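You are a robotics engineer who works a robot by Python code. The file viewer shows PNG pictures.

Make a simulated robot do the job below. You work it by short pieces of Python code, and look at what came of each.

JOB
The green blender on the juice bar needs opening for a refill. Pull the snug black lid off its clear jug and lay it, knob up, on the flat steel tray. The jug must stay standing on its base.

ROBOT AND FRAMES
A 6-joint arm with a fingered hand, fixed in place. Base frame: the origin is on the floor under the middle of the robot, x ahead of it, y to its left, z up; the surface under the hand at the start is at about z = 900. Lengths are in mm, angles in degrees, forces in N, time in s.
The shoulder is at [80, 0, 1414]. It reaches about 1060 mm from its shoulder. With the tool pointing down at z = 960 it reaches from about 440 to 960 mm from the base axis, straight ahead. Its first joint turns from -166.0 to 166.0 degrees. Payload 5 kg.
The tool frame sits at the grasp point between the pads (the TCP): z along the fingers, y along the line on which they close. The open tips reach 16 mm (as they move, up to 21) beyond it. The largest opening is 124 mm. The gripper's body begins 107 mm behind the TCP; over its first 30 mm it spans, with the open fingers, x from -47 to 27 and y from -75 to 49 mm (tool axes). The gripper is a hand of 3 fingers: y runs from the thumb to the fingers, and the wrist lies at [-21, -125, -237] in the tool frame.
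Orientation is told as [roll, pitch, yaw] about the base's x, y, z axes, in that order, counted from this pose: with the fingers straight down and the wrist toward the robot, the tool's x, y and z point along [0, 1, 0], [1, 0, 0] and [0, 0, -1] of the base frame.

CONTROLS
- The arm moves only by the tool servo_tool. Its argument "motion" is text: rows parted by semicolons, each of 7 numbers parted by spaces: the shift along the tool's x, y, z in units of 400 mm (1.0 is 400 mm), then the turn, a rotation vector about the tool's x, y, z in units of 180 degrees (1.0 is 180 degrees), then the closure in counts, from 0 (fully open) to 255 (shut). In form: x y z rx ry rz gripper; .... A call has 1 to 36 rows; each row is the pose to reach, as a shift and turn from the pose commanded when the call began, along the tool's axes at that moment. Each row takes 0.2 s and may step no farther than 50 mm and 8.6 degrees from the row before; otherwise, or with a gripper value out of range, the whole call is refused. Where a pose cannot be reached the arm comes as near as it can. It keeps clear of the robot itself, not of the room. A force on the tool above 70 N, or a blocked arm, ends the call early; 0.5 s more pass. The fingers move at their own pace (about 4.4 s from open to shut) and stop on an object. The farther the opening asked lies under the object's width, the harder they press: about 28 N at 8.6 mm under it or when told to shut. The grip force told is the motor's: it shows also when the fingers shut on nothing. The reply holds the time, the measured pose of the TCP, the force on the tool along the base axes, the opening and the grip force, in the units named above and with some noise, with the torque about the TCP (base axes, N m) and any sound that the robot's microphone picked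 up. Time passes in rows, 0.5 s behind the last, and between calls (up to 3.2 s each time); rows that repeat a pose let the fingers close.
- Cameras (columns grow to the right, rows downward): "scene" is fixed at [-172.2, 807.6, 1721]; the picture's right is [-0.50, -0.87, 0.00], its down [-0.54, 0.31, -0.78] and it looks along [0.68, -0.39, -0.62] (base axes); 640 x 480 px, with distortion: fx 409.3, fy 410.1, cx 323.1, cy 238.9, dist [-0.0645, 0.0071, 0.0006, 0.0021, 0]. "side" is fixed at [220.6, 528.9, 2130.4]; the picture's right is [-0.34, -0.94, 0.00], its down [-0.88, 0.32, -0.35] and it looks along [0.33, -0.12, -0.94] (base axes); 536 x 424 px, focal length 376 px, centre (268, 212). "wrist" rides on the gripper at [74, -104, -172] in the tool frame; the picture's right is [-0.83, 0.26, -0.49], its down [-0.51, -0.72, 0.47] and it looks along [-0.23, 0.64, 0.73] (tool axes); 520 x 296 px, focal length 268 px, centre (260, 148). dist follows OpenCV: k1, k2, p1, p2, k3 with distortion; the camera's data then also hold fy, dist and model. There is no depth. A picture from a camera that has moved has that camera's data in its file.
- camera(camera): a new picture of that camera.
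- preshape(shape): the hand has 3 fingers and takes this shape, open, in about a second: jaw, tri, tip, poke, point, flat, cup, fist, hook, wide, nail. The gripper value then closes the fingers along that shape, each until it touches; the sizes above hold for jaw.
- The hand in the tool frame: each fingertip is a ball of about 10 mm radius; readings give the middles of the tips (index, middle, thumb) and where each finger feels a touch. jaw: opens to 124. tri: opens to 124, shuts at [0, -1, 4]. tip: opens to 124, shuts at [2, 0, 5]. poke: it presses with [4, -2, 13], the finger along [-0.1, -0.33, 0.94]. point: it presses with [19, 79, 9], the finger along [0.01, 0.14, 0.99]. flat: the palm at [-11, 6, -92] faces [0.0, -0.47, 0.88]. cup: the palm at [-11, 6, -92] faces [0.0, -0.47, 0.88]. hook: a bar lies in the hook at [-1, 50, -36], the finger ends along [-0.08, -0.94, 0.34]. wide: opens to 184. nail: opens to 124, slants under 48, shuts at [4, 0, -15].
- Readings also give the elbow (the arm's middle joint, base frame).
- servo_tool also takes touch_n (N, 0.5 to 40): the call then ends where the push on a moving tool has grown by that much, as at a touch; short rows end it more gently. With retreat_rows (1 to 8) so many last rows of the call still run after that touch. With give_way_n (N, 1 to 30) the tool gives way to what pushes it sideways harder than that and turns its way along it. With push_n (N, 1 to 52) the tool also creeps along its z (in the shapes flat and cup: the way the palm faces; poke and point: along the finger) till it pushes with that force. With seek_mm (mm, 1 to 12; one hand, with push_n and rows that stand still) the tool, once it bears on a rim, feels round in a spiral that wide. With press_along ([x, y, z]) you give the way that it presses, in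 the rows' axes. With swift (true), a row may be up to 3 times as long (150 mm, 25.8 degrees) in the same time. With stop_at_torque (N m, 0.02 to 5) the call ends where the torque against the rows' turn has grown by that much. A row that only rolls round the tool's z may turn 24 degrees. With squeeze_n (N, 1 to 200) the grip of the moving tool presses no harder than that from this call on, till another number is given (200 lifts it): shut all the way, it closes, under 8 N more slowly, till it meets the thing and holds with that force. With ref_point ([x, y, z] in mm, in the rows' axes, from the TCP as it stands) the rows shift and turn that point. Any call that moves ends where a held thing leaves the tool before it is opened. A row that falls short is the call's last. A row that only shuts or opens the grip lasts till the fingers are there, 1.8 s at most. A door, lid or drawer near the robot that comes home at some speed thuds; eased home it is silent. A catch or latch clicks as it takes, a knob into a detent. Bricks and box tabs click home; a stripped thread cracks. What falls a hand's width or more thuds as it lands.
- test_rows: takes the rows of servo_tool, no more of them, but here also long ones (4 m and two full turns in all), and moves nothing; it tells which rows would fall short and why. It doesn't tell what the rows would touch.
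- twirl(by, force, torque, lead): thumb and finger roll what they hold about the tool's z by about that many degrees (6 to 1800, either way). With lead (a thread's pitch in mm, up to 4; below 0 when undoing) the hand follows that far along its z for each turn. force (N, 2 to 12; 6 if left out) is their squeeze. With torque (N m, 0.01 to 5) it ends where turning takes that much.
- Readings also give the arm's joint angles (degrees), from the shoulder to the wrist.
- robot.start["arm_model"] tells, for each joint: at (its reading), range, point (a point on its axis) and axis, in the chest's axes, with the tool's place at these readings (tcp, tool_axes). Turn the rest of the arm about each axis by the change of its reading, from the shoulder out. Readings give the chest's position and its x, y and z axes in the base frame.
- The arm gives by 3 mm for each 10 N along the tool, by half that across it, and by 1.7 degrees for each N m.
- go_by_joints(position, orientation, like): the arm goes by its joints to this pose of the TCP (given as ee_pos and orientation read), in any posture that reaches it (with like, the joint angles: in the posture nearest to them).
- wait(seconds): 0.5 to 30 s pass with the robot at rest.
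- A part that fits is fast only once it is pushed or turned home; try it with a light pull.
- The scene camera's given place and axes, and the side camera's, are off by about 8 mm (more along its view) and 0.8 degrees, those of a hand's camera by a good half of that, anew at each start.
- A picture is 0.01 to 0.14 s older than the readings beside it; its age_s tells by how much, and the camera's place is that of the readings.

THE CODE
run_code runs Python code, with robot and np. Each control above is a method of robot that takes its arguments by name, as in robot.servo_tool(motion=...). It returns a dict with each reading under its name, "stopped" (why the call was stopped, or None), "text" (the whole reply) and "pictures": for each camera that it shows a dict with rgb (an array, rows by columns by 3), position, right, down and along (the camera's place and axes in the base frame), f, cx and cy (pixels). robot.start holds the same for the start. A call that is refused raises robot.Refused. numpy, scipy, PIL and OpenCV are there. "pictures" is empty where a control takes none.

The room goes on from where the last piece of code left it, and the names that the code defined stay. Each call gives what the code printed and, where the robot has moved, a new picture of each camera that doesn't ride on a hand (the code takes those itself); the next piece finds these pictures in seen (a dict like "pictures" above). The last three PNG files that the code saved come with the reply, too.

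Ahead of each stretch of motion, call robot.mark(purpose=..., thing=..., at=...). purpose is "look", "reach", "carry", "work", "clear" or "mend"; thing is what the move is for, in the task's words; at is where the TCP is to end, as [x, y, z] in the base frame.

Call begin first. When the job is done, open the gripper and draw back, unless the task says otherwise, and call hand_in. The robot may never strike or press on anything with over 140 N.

Request:
begin()

```text
The code runs in /workdir/runs/start0.
t: 0.0
ee_pos: [779.8, -69.1, 1287.6]
orientation: [0.1, 0.0, 0.1]
contact_force: [0.2, 0.5, 0.5]
wrist_torque: [-0.02, 0.0, 0.01]
finger_gap: 123.4
finger_force: 0.1
shape: jaw
fingertips: [[9.2, 71.1, 3.7], [-15.1, 71.4, 4.7], [-0.2, -72.1, 1.4]]
joint angles: [8.9, 57.1, 0.0, 94.1, 5.9, -114.4, -4.7]
elbow: [444.5, -59.3, 1221.5]
chest position: [1.1, -0.7, 1413.5]
chest axes: [[1.0, 0.0, 0.0], [0.0, 1.0, 0.0], [0.0, 0.0, 1.0]]
at 0 s; pictures: scene, side
```

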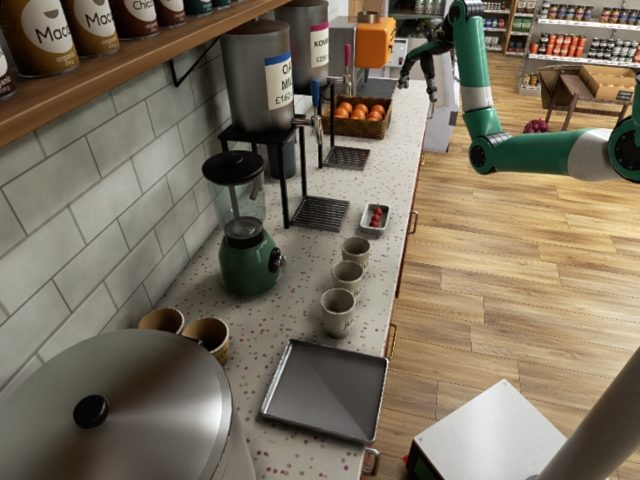

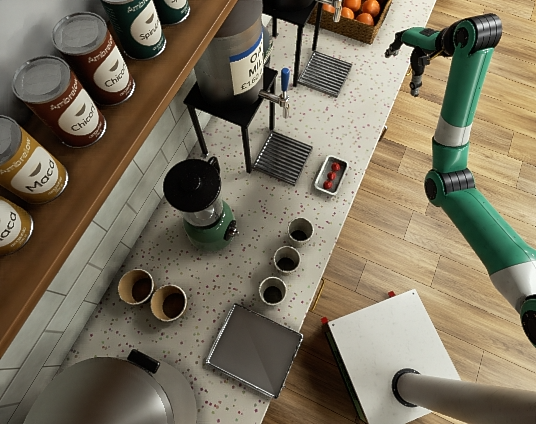

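```python
import numpy as np, cv2
from PIL import Image
print({k:v for k,v in robot.start.items() if k not in('pictures',)})
P=robot.start['pictures']
for k,v in P.items():
    print(k,{a:b for a,b in v.items() if a!='rgb'})
def crop(pic,box,s,name):
    im=Image.fromarray(pic['rgb']).crop(box)
    im=im.resize((im.width*s,im.height*s),Image.BICUBIC); im.save(name)
crop(P['scene'],(180,130,320,310),6,'a.png')
crop(P['side'],(145,140,265,265),8,'b.png')
w=robot.camera(camera='wrist')
print(w['text'])
crop(w['pictures']['wrist'],(0,0,520,296),2,'c.png')
```

```text
{'stopped': None, 'text': 't: 0.0\nee_pos: [779.8, -69.1, 1287.6]\norientation: [0.1, 0.0, 0.1]\ncontact_force: [0.2, 0.5, 0.5]\nwrist_torque: [-0.02, 0.0, 0.01]\nfinger_gap: 123.4\nfinger_force: 0.1\nshape: jaw\nfingertips: [[9.2, 71.1, 3.7], [-15.1, 71.4, 4.7], [-0.2, -72.1, 1.4]]\njoint angles: [8.9, 57.1, 0.0, 94.1, 5.9, -114.4, -4.7]\nelbow: [444.5, -59.3, 1221.5]\nchest position: [1.1, -0.7, 1413.5]\nchest axes: [[1.0, 0.0, 0.0], [0.0, 1.0, 0.0], [0.0, 0.0, 1.0]]', 't': 0.0, 'ee_pos': [779.8, -69.1, 1287.6], 'orientation': [0.1, 0.0, 0.1], 'contact_force': [0.2, 0.5, 0.5], 'wrist_torque': [-0.02, 0.0, 0.01], 'finger_gap': 123.4, 'finger_force': 0.1, 'shape': 'jaw', 'fingertips': [[9.2, 71.1, 3.7], [-15.1, 71.4, 4.7], [-0.2, -72.1, 1.4]], 'joint angles': [8.9, 57.1, 0.0, 94.1, 5.9, -114.4, -4.7], 'elbow': [444.5, -59.3, 1221.5], 'chest position': [1.1, -0.7, 1413.5], 'chest axes': [[1.0, 0.0, 0.0], [0.0, 1.0, 0.0], [0.0, 0.0, 1.0]], 'arm_model': {'at': [8.93, 57.12, 0.0, 94.09, 5.89, -114.43, -4.71], 'range': [[-164.0, 164.0], [-66.0, 124.0], [0.0, 0.0], [2.0, 147.0], [-164.0, 164.0], [-115.0, 55.0], [-172.0, 172.0]], 'point': [[79.9, 0.0, 106.9], [79.9, 0.0, 0.2], [183.2, -16.2, -67.4], [445.5, -57.4, -191.8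], [535.8, -71.6, -107.7], [654.9, -90.3, 111.6], [697.0, -90.3, 55.7]], 'axis': [[0.0, 0.0, -1.0], [-0.1553, -0.9879, 0.0], [0.0, 0.0, 0.0], [-0.1553, -0.9879, 0.0], [0.4758, -0.0748, 0.8764], [-0.0656, -0.9966, -0.0494], [0.6019, 0.0, -0.7986]], 'slides': [False, False, False, False, False, False, False], 'tcp': [779.7, -69.0, -125.9], 'tool_axes': [[0.0, 1.0, 0.0], [1.0, 0.0, 0.0001], [0.0001, 0.0, -1.0]]}}
scene {'position': array([-172.2,  807.6, 1721. ]), 'right': array([-0.5003, -0.8658,  0.    ]), 'down': array([-0.5369,  0.3103, -0.7845]), 'along': array([ 0.6792, -0.3925, -0.6201]), 'f': 409.3, 'cx': 323.1, 'cy': 238.9, 'fy': 410.1, 'dist': array([-0.0645,  0.0071,  0.0006,  0.0021,  0.    ]), 'model': 'radial', 'age_s': 0.037}
wrist {'position': array([ 677.2,    6. , 1458.4]), 'right': array([ 0.2621, -0.8302,  0.492 ]), 'down': array([-0.7222, -0.5069, -0.4706]), 'along': array([ 0.6402, -0.2319, -0.7324]), 'f': 267.8, 'cx': 260.0, 'cy': 148.0, 'age_s': 0.015}
side {'position': array([ 220.6,  528.9, 2130.4]), 'right': array([-0.3398, -0.9405,  0.    ]), 'down': array([-0.8812,  0.3184, -0.3494]), 'along': array([ 0.3286, -0.1187, -0.937 ]), 'f': 375.8, 'cx': 268.0, 'cy': 212.0, 'age_s': 0.025}
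taken
at 0 s; pictures: a.png, b.png, c.png
```

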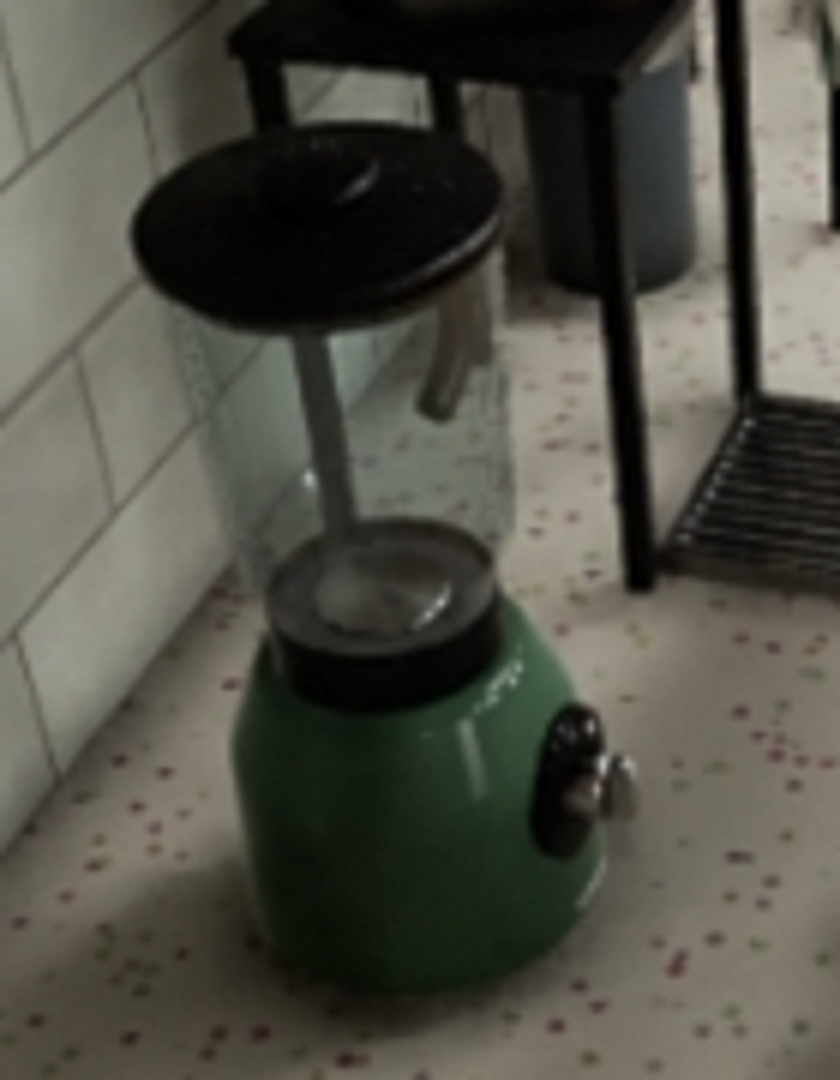

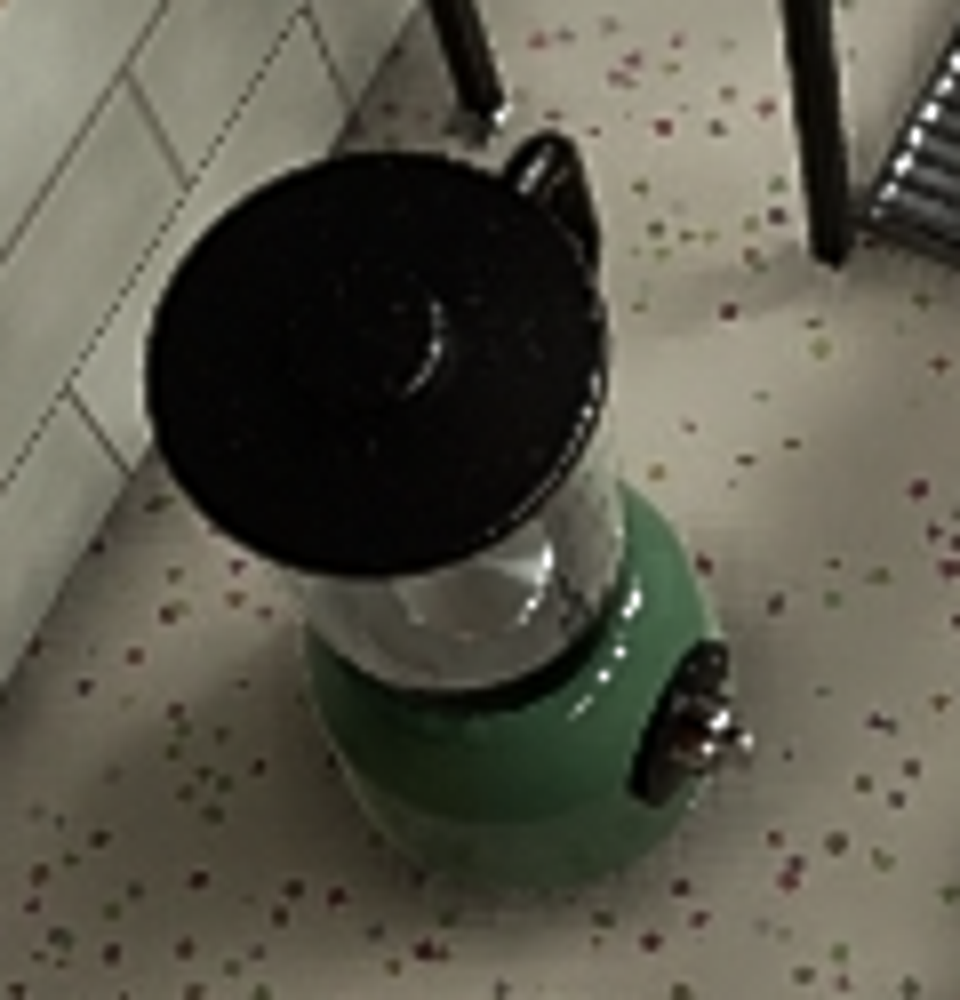

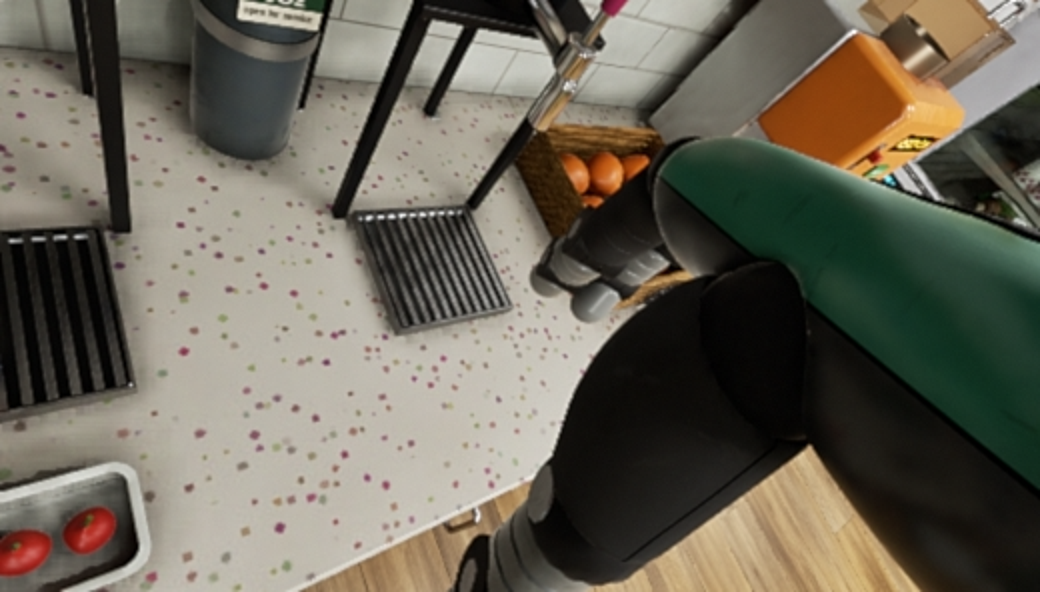

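```python
def avg(cam,n=8):
    acc=[]
    for i in range(n):
        p=robot.camera(camera=cam)['pictures'][cam]
        acc.append(p['rgb'].astype(float))
    q=dict(p); q['f_rgb']=np.mean(acc,0); q['rgb']=q['f_rgb'].round().astype(np.uint8)
    return q
SC=avg('scene',12); SD=avg('side',12)
def ray(p,u,v):
    fy=p.get('fy',p['f'])
    if 'dist' in p:
        K=np.array([[p['f'],0,p['cx']],[0,fy,p['cy']],[0,0,1]])
        x,y=cv2.undistortPoints(np.array([[[u,v]]],float),K,np.array(p['dist']))[0,0]
    else: x,y=(u-p['cx'])/p['f'],(v-p['cy'])/fy
    d=x*np.array(p['right'])+y*np.array(p['down'])+np.array(p['along'])
    return np.array(p['position'],float),d/np.linalg.norm(d)
def proj(p,X):
    X=np.atleast_2d(X)-p['position']
    z=X@p['along']; x=X@p['right']/z; y=X@p['down']/z
    if 'dist' in p:
        k1,k2,p1,p2,k3=p['dist']; r2=x*x+y*y
        f=1+k1*r2+k2*r2**2+k3*r2**3
        x,y=x*f+2*p1*x*y+p2*(r2+2*x*x),y*f+p1*(r2+2*y*y)+2*p2*x*y
    return np.c_[p['f']*x+p['cx'],p.get('fy',p['f'])*y+p['cy']]
def onz(p,u,v,z):
    o,d=ray(p,u,v); return o+d*(z-o[2])/d[2]
def tri(obs):
    A=np.zeros((3,3));b=np.zeros(3);R=[]
    for p,u,v in obs:
        o,d=ray(p,u,v);M=np.eye(3)-np.outer(d,d);A+=M;b+=M@o;R.append((M,o))
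    X=np.linalg.solve(A,b)
    return X,[np.linalg.norm(M@(X-o)) for M,o in R]
def gcrop(pic,box,s,name,g=0.5):
    a=pic.get('f_rgb',pic['rgb'].astype(float))[box[1]:box[3],box[0]:box[2]]
    a=(255*(a/255)**g).astype(np.float32)
    a=cv2.resize(a,None,fx=s,fy=s,interpolation=cv2.INTER_CUBIC)
    Image.fromarray(a.clip(0,255).astype(np.uint8)).save(name)
gcrop(SC,(195,140,275,200),12,'a.png',0.4)
gcrop(SD,(155,150,230,220),12,'b.png',0.4)
gcrop(SD,(190,285,320,410),8,'c.png',0.8)
print(tri([(SC,232.5,167.5),(SD,191.6,185)]))
```

```text
(array([ 653.27605234,  573.31253164, 1271.92462134]), [np.float64(2.5588971637303195), np.float64(2.558897163730549)])
at 0 s; pictures: a.png, b.png, c.png
```

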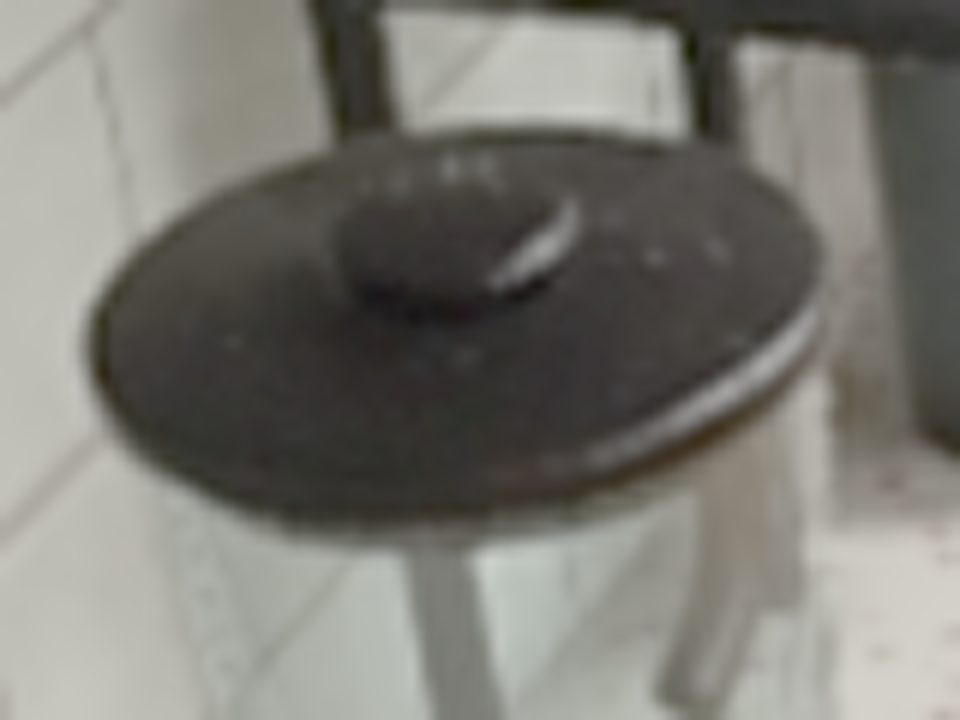

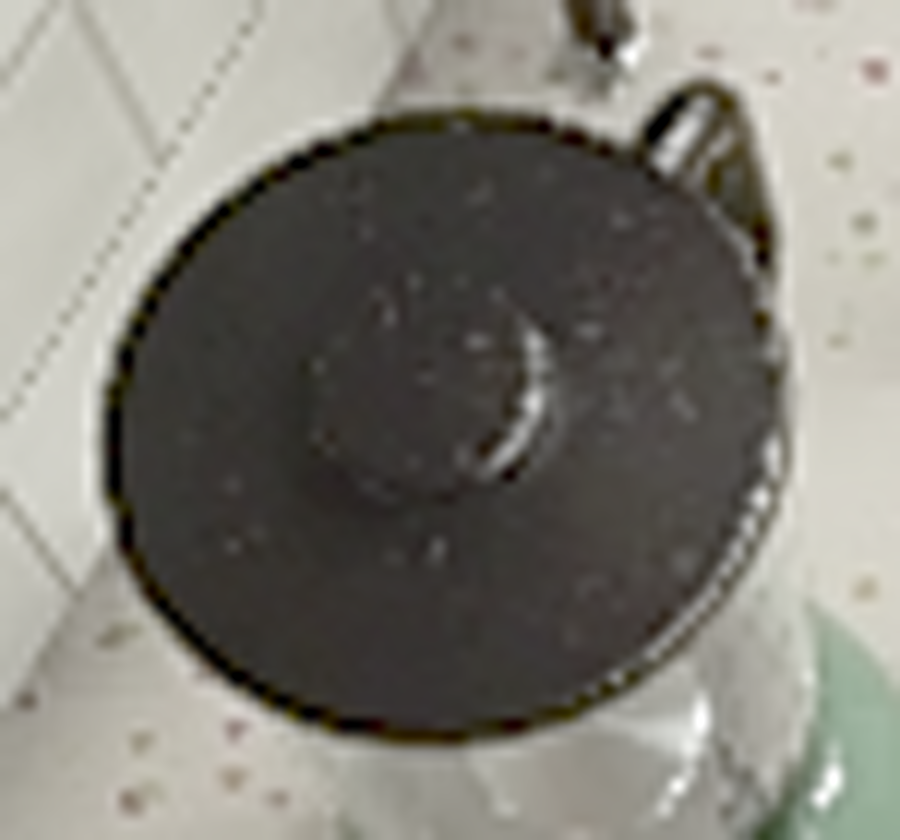

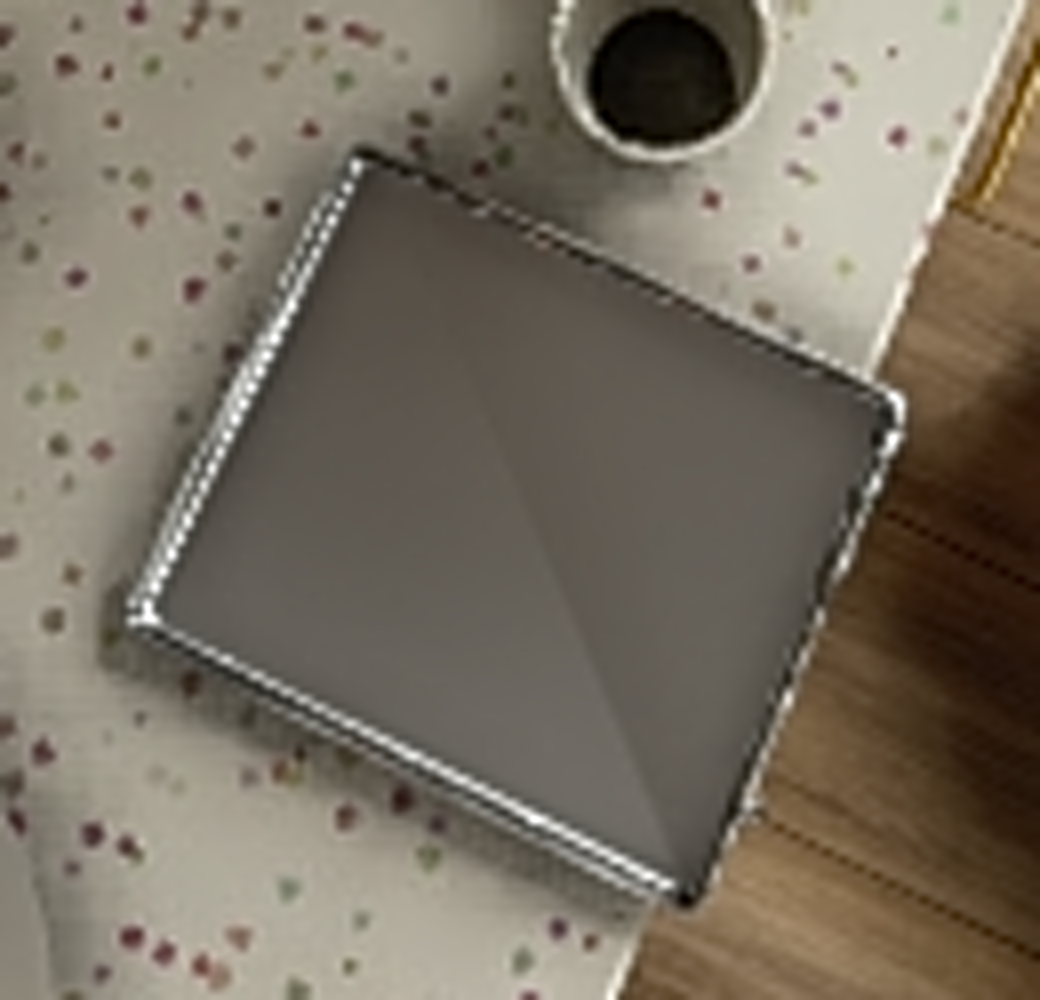

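```python
np.set_printoptions(precision=1,suppress=True)
print('knob',tri([(SC,195+455/12-.5,140+228/12-.5),(SD,155+428/12-.5,150+382/12-.5)]))
trs=[(190+362/8-.5,285+150/8-.5),(190+903/8-.5,285+402/8-.5),(190+690/8-.5,285+905/8-.5),(190+130/8-.5,285+617/8-.5)]
gcrop(SC,(250,325,400,455),7,'a.png',0.8)
gcrop(SC,(0,0,400,260),3,'b.png',0.7)
gcrop(SD,(0,0,400,424),3,'c.png',0.7)
for t in trs: print(onz(SD,*t,912))
```

```text
knob (array([ 651.7,  571.8, 1295.3]), [np.float64(3.477763328644788), np.float64(3.4777633286448597)])
[393.1 578.8 912. ]
[231.8 412.1 912. ]
[ 95.8 550.  912. ]
[259.1 714.4 912. ]
at 0 s; pictures: a.png, b.png, c.png
```

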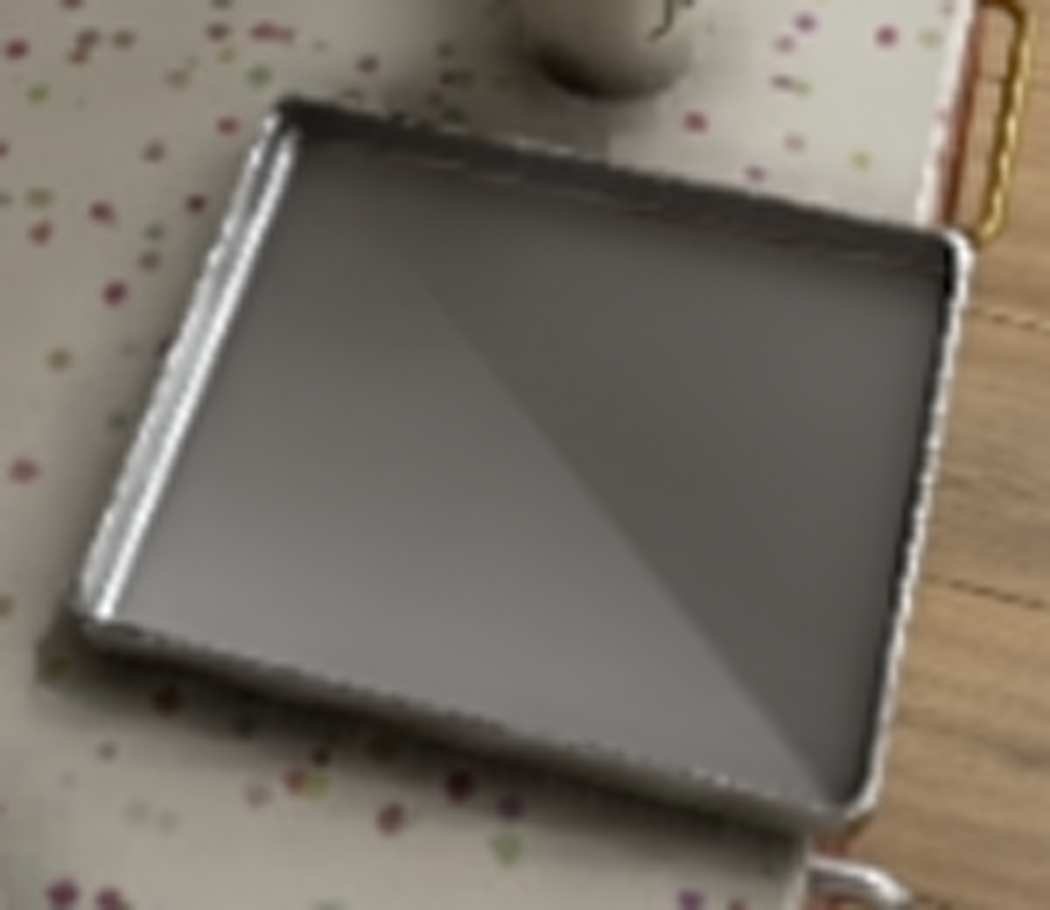

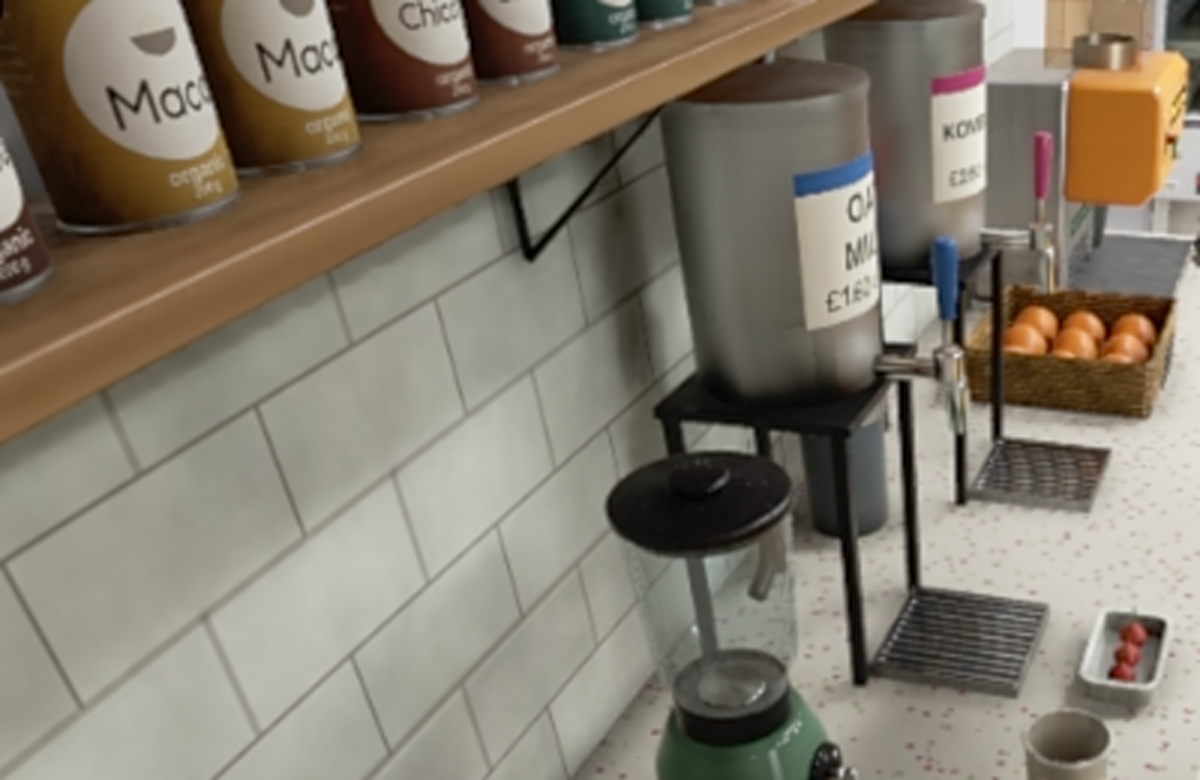

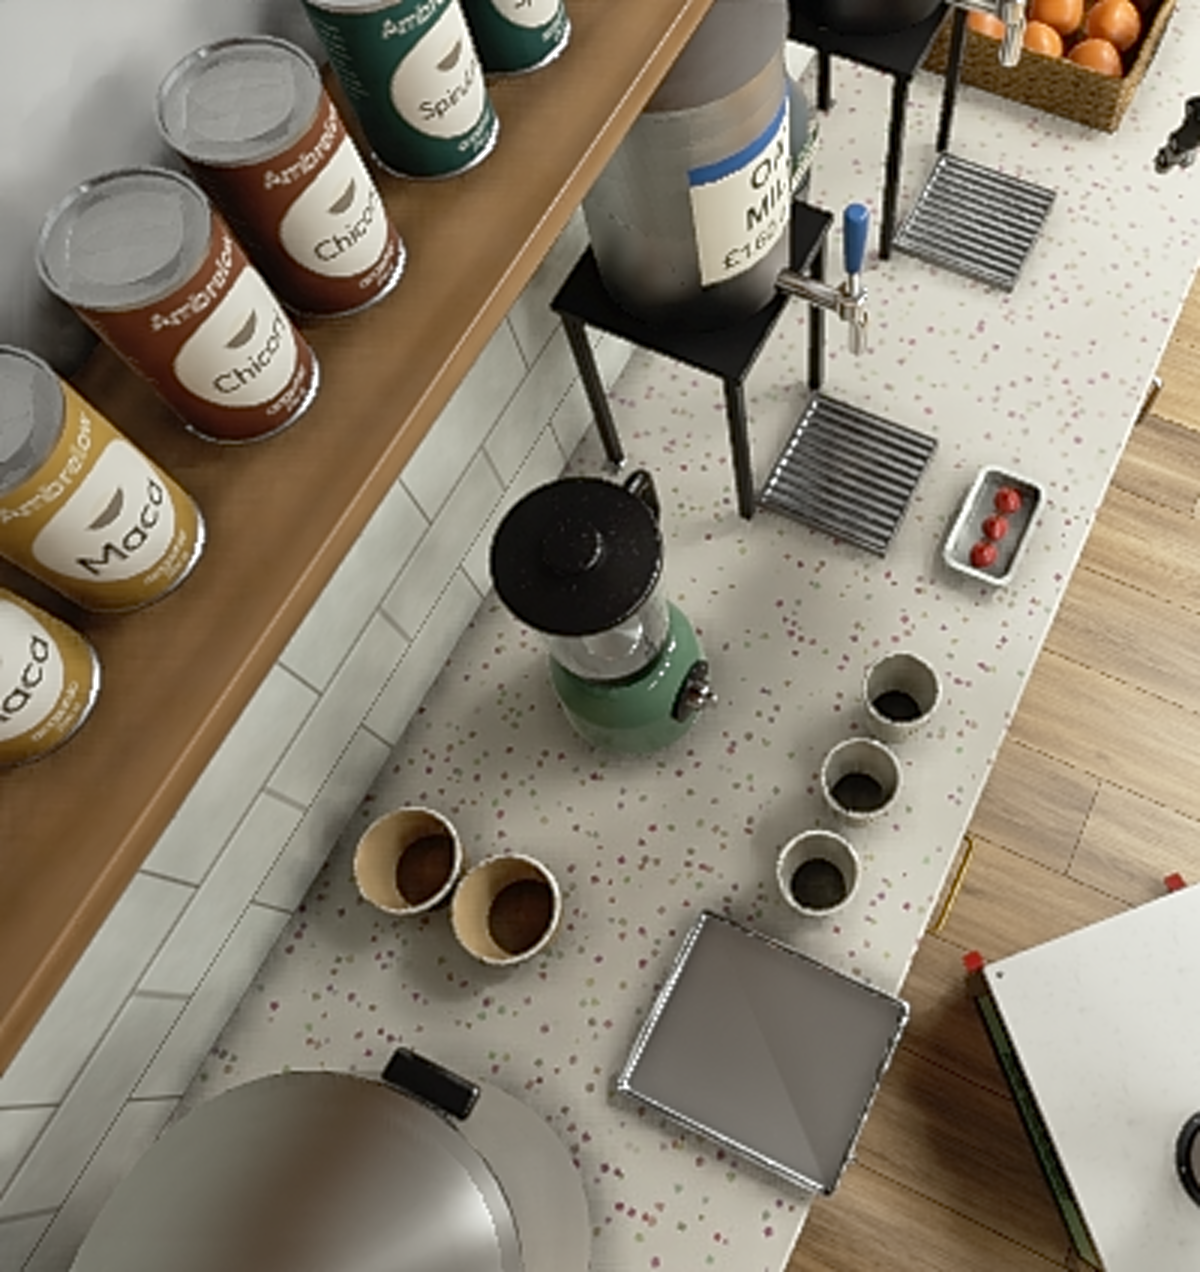

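```python
trc=[(250+x/7-.5,325+y/7-.5) for x,y in [(283,98),(972,237),(862,822),(75,618)]]
for a,b in zip(trc,trs): print('tray',tri([(SC,*a),(SD,*b)]))
def T(n,a,b): 
    X,e=tri([(SC,a[0]/3-.5,a[1]/3-.5),(SD,b[0]/3-.5,b[1]/3-.5)]); print(n,X,np.array(e)); return X
T('tap top',(945,240),(856,207))
T('spout',(959,432),(857,350))
T('stand corner',(846,430),(735,378))
T('stand corner back',(657,408),(553,303))
T('leg foot',(861,684),(747,516))
T('drip',(1016,692),(884,554))
T('drip',(1047,604),(937,437))
T('drip2',(1090,508),(1012,290))
T('drip2',(1110,450),(1056,191))
# speckles near tray
for a,b in [((695,122),(711,200)),((886,36),(897,135)),((114,293),(193,290)),((391,818),(346,817)),((451,848),(430,857)),((227,126),(310,129))]:
    print('speck',tri([(SC,250+a[0]/7-.5,325+a[1]/7-.5),(SD,190+b[0]/8-.5,285+b[1]/8-.5)]))
# shelf front top edge: two planes
def plane(p,a,b):
    o,d1=ray(p,*a);_,d2=ray(p,*b);n=np.cross(d1,d2);n/=np.linalg.norm(n);return n,n@o
n1,c1=plane(SC,(0,372/3),(800/3,5/3)); n2,c2=plane(SD,(0,1040/3),(698/3,0))
d=np.cross(n1,n2);d/=np.linalg.norm(d);print('shelf dir',d*100)
for x in (300,500,650,800):
    yz=np.linalg.solve([n1[1:],n2[1:]],[c1-n1[0]*x,c2-n2[0]*x]);print(x,yz)
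print('cups',tri([(SC,338,300),(SD,272.3,290.3)]),tri([(SC,356,245),(SD,300.3,230)]))
print('wall',onz(SD,500/3,590/3,900),onz(SD,300/3,900/3,900))
print('edge',onz(SD,1060/3,600/3,900),onz(SD,800/3,1230/3,900))
print('pot handle',tri([(SC,190,338),(SD,143,361)]))
print('base',onz(SD,627/3,680/3,900),onz(SC,251,272,900))
```

```text
tray (array([386.6, 575.7, 952.6]), [np.float64(1.5953079105157364), np.float64(1.5953079105158912)])
tray (array([229. , 413.1, 953.5]), [np.float64(3.843112427322062), np.float64(3.8431124273220503)])
tray (array([ 96.9, 547.1, 941.9]), [np.float64(3.062093022976502), np.float64(3.0620930229766437)])
tray (array([257.3, 708.2, 942.2]), [np.float64(1.7887908042726335), np.float64(1.788790804272461)])
tap top [ 829.1  260.7 1375.4] [3.6 3.6]
spout [ 814.5  256.1 1190.1] [4.3 4.3]
stand corner [ 799.6  384.9 1229. ] [4.6 4.6]
stand corner back [ 937.5  521.6 1229.8] [5.1 5.1]
leg foot [805.1 385.5 932.7] [5.5 5.5]
drip [701.6 253.3 939.4] [5. 5.]
drip [821.3 138.2 944.8] [5.6 5.6]
drip2 [984.8 -32.3 946. ] [6.9 6.9]
drip2 [1106.9 -148.8  948.6] [7.8 7.8]
speck (array([324.5, 454. , 931. ]), [np.float64(3.0778543556872373), np.float64(3.077854355687442)])
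speck (array([322.7, 376.6, 930.5]), [np.float64(3.5320436531788575), np.float64(3.532043653178883)])
speck (array([360.8, 652.5, 930.7]), [np.float64(3.335837520923785), np.float64(3.3358375209236426)])
speck (array([165.9, 655. , 931.6]), [np.float64(2.3368591081621863), np.float64(2.336859108162212)])
speck (array([147.1, 637.5, 928.9]), [np.float64(5.589769526222986), np.float64(5.589769526223019)])
speck (array([403.6, 591.8, 929.1]), [np.float64(3.3636713263814912), np.float64(3.3636713263816054)])
shelf dir [-70.7  70.7  -0.7]
300 [ 941.3 1562.8]
500 [ 741.4 1564.8]
650 [ 591.4 1566.2]
800 [ 441.5 1567.7]
cups (array([ 372.1,  457.6, 1032.8]), [np.float64(3.2864261795441347), np.float64(3.2864261795441543)]) (array([ 513.5,  314.7, 1036.5]), [np.float64(3.4684593057754256), np.float64(3.468459305775473)])
wall [828.9 691.5 900. ] [551.7 983.4 900. ]
edge [592.1  73.8 900. ] [ 73.  586.4 900. ]
pot handle (array([ 296.4,  796.8, 1195.2]), [np.float64(11.028569147875425), np.float64(11.02856914787534)])
base [670.4 582.5 900. ] [697.5 550.2 900. ]
at 0 s; pictures: none, as the robot has not moved
```

```python
W0=avg('wrist',8)
from scipy.spatial.transform import Rotation as Ro
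R0=np.array([[0,1,0],[1,0,0],[0,0,-1]],float).T
def Rof(o): return Ro.from_euler('xyz',o,degrees=True).as_matrix()@R0
def tipsW(r): return np.array(r['ee_pos'])+np.array(r['fingertips'])@Rof(r['orientation']).T
tw=tipsW(robot.start); print(tw)
def ocrop(pic,box,s,name,pts=None,g=0.6,col=(255,0,0),rad=3):
    a=pic.get('f_rgb',pic['rgb'].astype(float))[box[1]:box[3],box[0]:box[2]]
    a=(255*(a/255)**g).astype(np.float32)
    a=cv2.resize(a,None,fx=s,fy=s,interpolation=cv2.INTER_CUBIC).clip(0,255).astype(np.uint8).copy()
    if pts is not None:
        for u,v in proj(pic,pts): cv2.circle(a,(int(round((u+.5-box[0])*s)),int(round((v+.5-box[1])*s))),rad,col,-1)
    Image.fromarray(a).save(name)
ocrop(SC,(385,30,465,125),10,'a.png',tw)
ocrop(SD,(375,20,455,110),10,'b.png',tw)
ocrop(W0,(0,0,520,296),3,'c.png',tw,g=0.8)
print(proj(SC,tw),proj(SD,tw),proj(W0,tw))
```

```text
[[ 850.9  -59.8 1283.9]
 [ 851.2  -84.1 1282.9]
 [ 707.7  -69.4 1286.2]]
[[397.4  91.2]
 [403.2  90.3]
 [429.9 103.8]] [[387.2  55. ]
 [394.7  52.9]
 [414.   92.6]] [[275.  137.5]
 [294.9 150.6]
 [236.8 307.6]]
at 0 s; pictures: a.png, b.png, c.png
```

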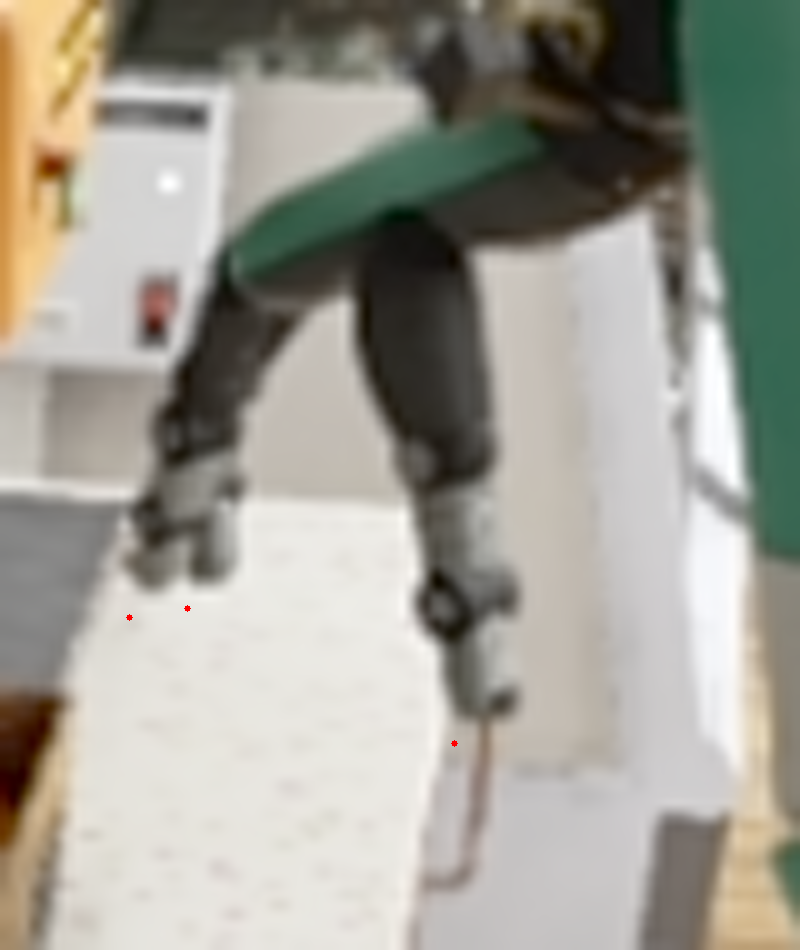

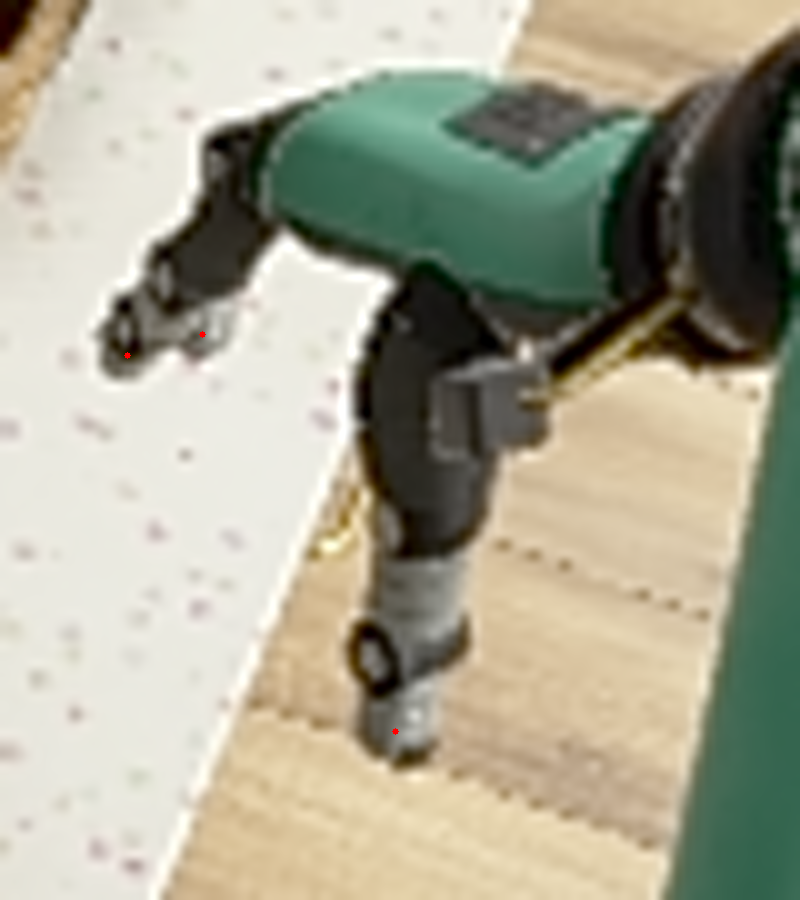

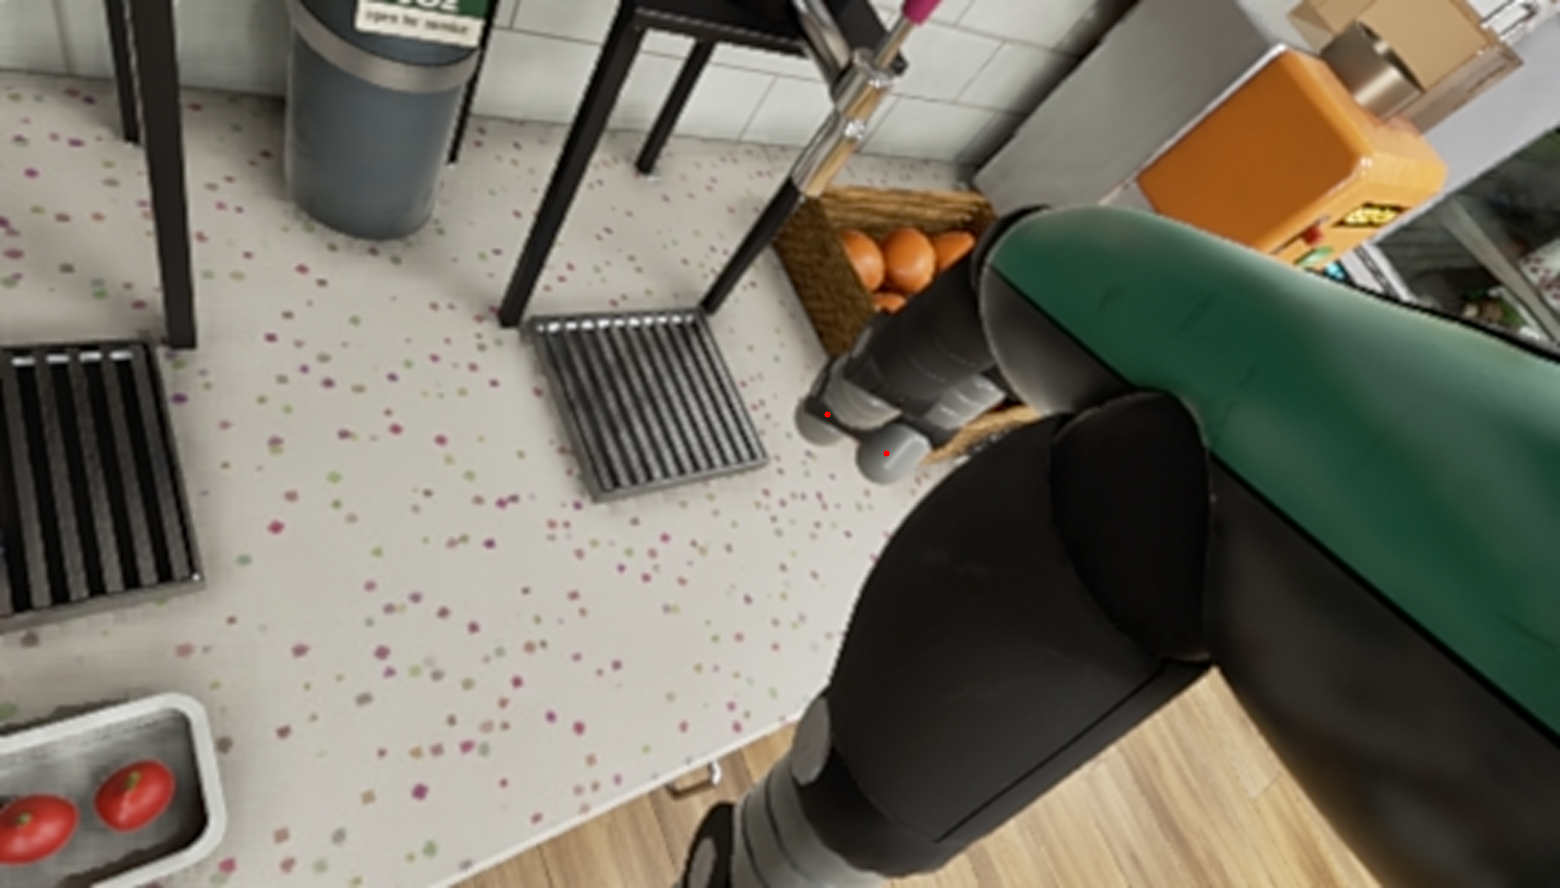

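```python
from scipy.optimize import least_squares
def adj(p,d):
    q=dict(p); A=np.array([p['right'],p['down'],p['along']]).T
    U,_,Vt=np.linalg.svd(A);A=U@Vt
    A2=A@Ro.from_rotvec(np.radians(d[3:6])).as_matrix()
    q['position']=np.array(p['position'])+A@d[:3]; q['right'],q['down'],q['along']=A2.T
    return q
CI={'scene':0,'side':1,'wrist':2}
known=[('scene',SC,tw[0],(399.7,85.8),1),('scene',SC,tw[1],(405.6,85.0),1),('scene',SC,tw[2],(432.8,98.3),1),
('side',SD,tw[0],(386.9,55),1),('side',SD,tw[1],(394.8,52.9),1),('side',SD,tw[2],(414.2,92.8),1),
('wrist',W0,tw[0],(274.2,138.8),1.5),('wrist',W0,tw[1],(294.8,151.2),1.5)]
t3=lambda a:(a[0]/3-.5,a[1]/3-.5)
free=[]
for a,b,c in [((1047,604),(937,437),(203,580)),((1090,508),(1012,290),(596,497)),((1110,450),(1056,191),(768,460))]:
    free.append([('scene',SC,t3(a)),('side',SD,t3(b)),('wrist',W0,t3(c))])
for a,b in [((945,240),(856,207)),((959,432),(857,350)),((846,430),(735,378)),((657,408),(553,303))]:
    free.append([('scene',SC,t3(a)),('side',SD,t3(b))])
planar=[]
for a,b in [((695,122),(711,200)),((886,36),(897,135)),((114,293),(193,290)),((391,818),(346,817)),((227,126),(310,129))]:
    planar.append([('scene',SC,(250+a[0]/7-.5,325+a[1]/7-.5)),('side',SD,(190+b[0]/8-.5,285+b[1]/8-.5))])
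def solve(x0=None,zprior=30):
    def res(x):
        cache={}
        def C(n,p):
            if id(p) not in cache: cache[id(p)]=adj(p,x[6*CI[n]:6*CI[n]+6])
            return cache[id(p)]
        r=[]
        for i,s in enumerate((1,1,.55)): r+=list(x[6*i:6*i+6]/(np.array([5,5,8,.5,.5,.5])*s))
        r.append((x[18]-900)/zprior)
        for n,p,X,uv,s in known: r+=list((proj(C(n,p),X)[0]-uv)/s)
        for ob in free:
            X,_=tri([(C(n,p),*uv) for n,p,uv in ob])
            for n,p,uv in ob: r+=list((proj(C(n,p),X)[0]-uv)/1.0)
        for ob in planar:
            X=np.mean([onz(C(n,p),*uv,x[18]) for n,p,uv in ob],0)
            for n,p,uv in ob: r+=list((proj(C(n,p),X)[0]-uv)/.4)
        return np.array(r)
    if x0 is None: x0=np.r_[np.zeros(18),900]
    s=least_squares(res,x0,loss='soft_l1',f_scale=2,x_scale=np.r_[[5,5,5,.5,.5,.5]*3,5],diff_step=None)
    cov=np.linalg.inv(s.jac.T@s.jac)
    print(np.round(s.x,2).tolist(),'rms',np.sqrt(np.mean(s.fun**2)),'sd z',np.sqrt(cov[18,18]))
    return s.x
xs=solve()
def ortho(p,z,ext=(0,1300,-300,1000),res=1.5):
    xs_=np.arange(ext[0],ext[1],res);ys_=np.arange(ext[2],ext[3],res)
    X,Y=np.meshgrid(xs_,ys_);Q=np.c_[X.ravel(),Y.ravel(),np.full(X.size,z)]
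    uv=proj(p,Q); uv[((Q-p['position'])@p['along'])<50]=-99
    uv=uv.astype(np.float32).reshape(*X.shape,2)
    return cv2.remap(p.get('f_rgb',p['rgb']).astype(np.float32),uv[...,0],uv[...,1],cv2.INTER_CUBIC)
def match(n1,p1,n2,p2,x,step=30,h=22,s=8,thr=0.8):
    a1,a2=adj(p1,x[6*CI[n1]:]),adj(p2,x[6*CI[n2]:])
    o1,o2=ortho(a1,x[18]),ortho(a2,x[18])
    def hp(o):
        g=np.log(o[...,1].clip(1));return cv2.GaussianBlur(g,(0,0),2)-cv2.GaussianBlur(g,(0,0),6)
    g1,g2=hp(o1),hp(o2);out=[]
    for i in range(h+s,g1.shape[0]-h-s,step):
        for j in range(h+s,g1.shape[1]-h-s,step):
            ok=True
            for o in (o1,o2):
                pa=o[i-h-s:i+h+s,j-h-s:j+h+s];m=np.median(pa,(0,1))
                if m[1]<70 or np.percentile(pa[...,1],3)<0.6*m[1] or m[0]/max(m[2],1)>1.25: ok=False
            if not ok: continue
            r=cv2.matchTemplate(g2[i-h-s:i+h+s,j-h-s:j+h+s],g1[i-h:i+h,j-h:j+h],cv2.TM_CCOEFF_NORMED)
            a,b=np.unravel_index(r.argmax(),r.shape)
            if r.max()<thr or a in(0,2*s) or b in (0,2*s): continue
            da=(r[a-1,b]-r[a+1,b])/2/(r[a-1,b]-2*r[a,b]+r[a+1,b]);db=(r[a,b-1]-r[a,b+1])/2/(r[a,b-1]-2*r[a,b]+r[a,b+1])
            X1=np.array([j*1.5,i*1.5-300,x[18]]);X2=X1+np.array([b+db-s,a+da-s,0])*1.5
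            out.append([(n1,p1,proj(a1,X1)[0]),(n2,p2,proj(a2,X2)[0])])
    return out
m1=match('scene',SC,'side',SD,xs);m2=match('wrist',W0,'side',SD,xs)
print(len(m1),len(m2))
planar=m1+m2
xs=solve(xs)
sc,sd=adj(SC,xs[0:]),adj(SD,xs[6:])
print('knob',tri([(sc,195+455/12-.5,140+228/12-.5),(sd,155+428/12-.5,150+382/12-.5)]))
print('lid',tri([(sc,232.4,167.1),(sd,191.7,185)]))
for a,b in zip(trc,trs): print('tray',tri([(sc,*a),(sd,*b)]))
Image.fromarray(ortho(sd,xs[18])[::-1].clip(0,255).astype(np.uint8)).save('a.png')
```

```text
[1.61, 3.87, -1.83, -0.44, -0.5, 0.14, -0.45, -2.17, 2.63, -0.08, 0.05, 0.1, 0.16, -0.87, 2.42, -0.02, 0.17, 0.05, 905.14] rms 0.34860235928469085 sd z 5.887638556715233
47 34
[1.34, 6.17, -1.25, -0.27, -0.58, 0.43, -0.03, -3.05, 2.55, -0.06, -0.04, 0.31, 0.51, -0.85, 2.9, -0.0, 0.09, -0.01, 904.96] rms 0.19748830020464214 sd z 3.8631004997093212
knob (array([ 663.9,  574.2, 1280.6]), [np.float64(0.5880050356342643), np.float64(0.588005035633984)])
lid (array([ 665. ,  575.8, 1258. ]), [np.float64(0.7541949834766734), np.float64(0.754194983476722)])
tray (array([395.1, 580.8, 928.9]), [np.float64(1.7638065650270565), np.float64(1.7638065650269852)])
tray (array([233.9, 415.1, 928.7]), [np.float64(1.0113306413181165), np.float64(1.011330641318189)])
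tray (array([ 99.4, 551.8, 917.2]), [np.float64(0.9350778226829981), np.float64(0.935077822683116)])
tray (array([263.7, 716.3, 918.1]), [np.float64(1.060549489213802), np.float64(1.0605494892137903)])
at 0 s; pictures: a.png
```

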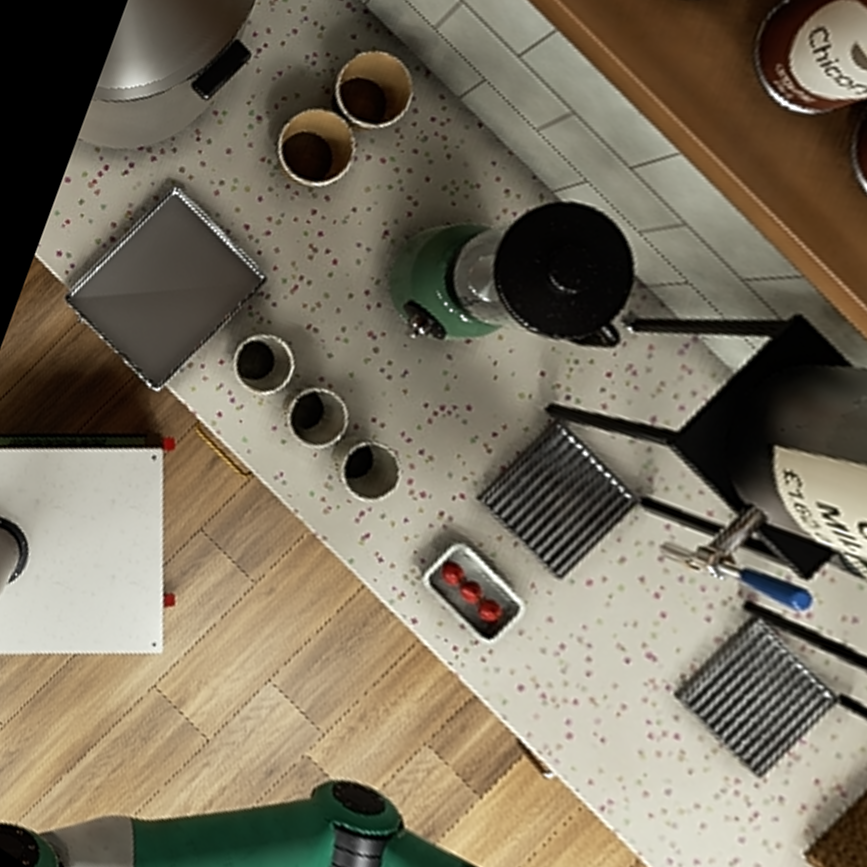

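```python
xs=solve(xs,zprior=3)
sc,sd=adj(SC,xs[0:]),adj(SD,xs[6:])
print('knob',tri([(sc,195+455/12-.5,140+228/12-.5),(sd,155+428/12-.5,150+382/12-.5)]))
print('lid',tri([(sc,232.4,167.1),(sd,191.7,185)]))
def T(n,a,b): 
    X,e=tri([(sc,*t3(a)),(sd,*t3(b))]); print(n,X,np.array(e)); return X
T('tap top',(945,240),(856,207));T('spout',(959,432),(857,350));T('stand corner',(846,430),(735,378));T('stand corner back',(657,408),(553,303))
T('label',(795,175),(690,170))
for nm,a,b in [('top',((0,372/3),(800/3,5/3)),((0,1040/3),(698/3,0))),('bottom',((0,443/3),(880/3,0)),((0,1075/3),(714/3,0)))]:
    n1,c1=plane(sc,*a); n2,c2=plane(sd,*b)
    for x in (500,665,800):
        yz=np.linalg.solve([n1[1:],n2[1:]],[c1-n1[0]*x,c2-n2[0]*x]);print(nm,x,yz,x+yz[0])
print('pot knob',ray(sc,91,410))
print('pot handle',tri([(sc,200,342),(sd,158,364)]))
def circ(c,r,n=60): 
    t=np.linspace(0,2*np.pi,n,endpoint=False);return np.array(c)+np.c_[r*np.cos(t),r*np.sin(t),0*t]
pts=np.r_[circ([665.5,575.5,1258],70),circ([665.5,575.5,1279],24,20),circ([665.5,575.5,902],80)]
ocrop(sc,(185,135,300,305),7,'a.png',pts,g=0.45,rad=2)
ocrop(sd,(150,145,255,260),10,'b.png',pts,g=0.45,rad=2)
```

```text
[1.23, 6.98, -3.88, -0.31, -0.6, 0.41, -0.29, -2.63, 1.35, -0.05, -0.06, 0.31, 0.58, -0.86, 4.64, -0.02, 0.13, -0.03, 901.91] rms 0.20468300971663758 sd z 2.5084159837420024
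knob (array([ 664.6,  575.1, 1279.4]), [np.float64(0.47119231685289814), np.float64(0.4711923168529656)])
lid (array([ 665.7,  576.8, 1256.7]), [np.float64(0.8724914941815899), np.float64(0.8724914941816648)])
tap top [ 845.9  256.3 1358.1] [0.1 0.1]
spout [ 832.2  252.7 1167.7] [0.1 0.1]
stand corner [ 816.4  384.4 1209.2] [0.7 0.7]
stand corner back [ 957.8  524.1 1211.2] [0.6 0.6]
label [ 865.2  391.7 1432. ] [0.6 0.6]
top 500 [ 749.4 1560. ] 1249.3777896831075
top 665 [ 583.8 1560.1] 1248.7685322246014
top 800 [ 448.3 1560.3] 1248.2700488494595
bottom 500 [ 755.7 1535.8] 1255.6632063593001
bottom 665 [ 590.9 1535.1] 1255.885988559557
bottom 800 [ 456.1 1534.5] 1256.0682649052214
pot knob (array([-179.2,  810.2, 1717.9]), array([ 0.6,  0.2, -0.8]))
pot handle (array([ 288.8,  785.6, 1167.7]), [np.float64(0.016878790394501825), np.float64(0.016878790394655483)])
at 0 s; pictures: a.png, b.png
```

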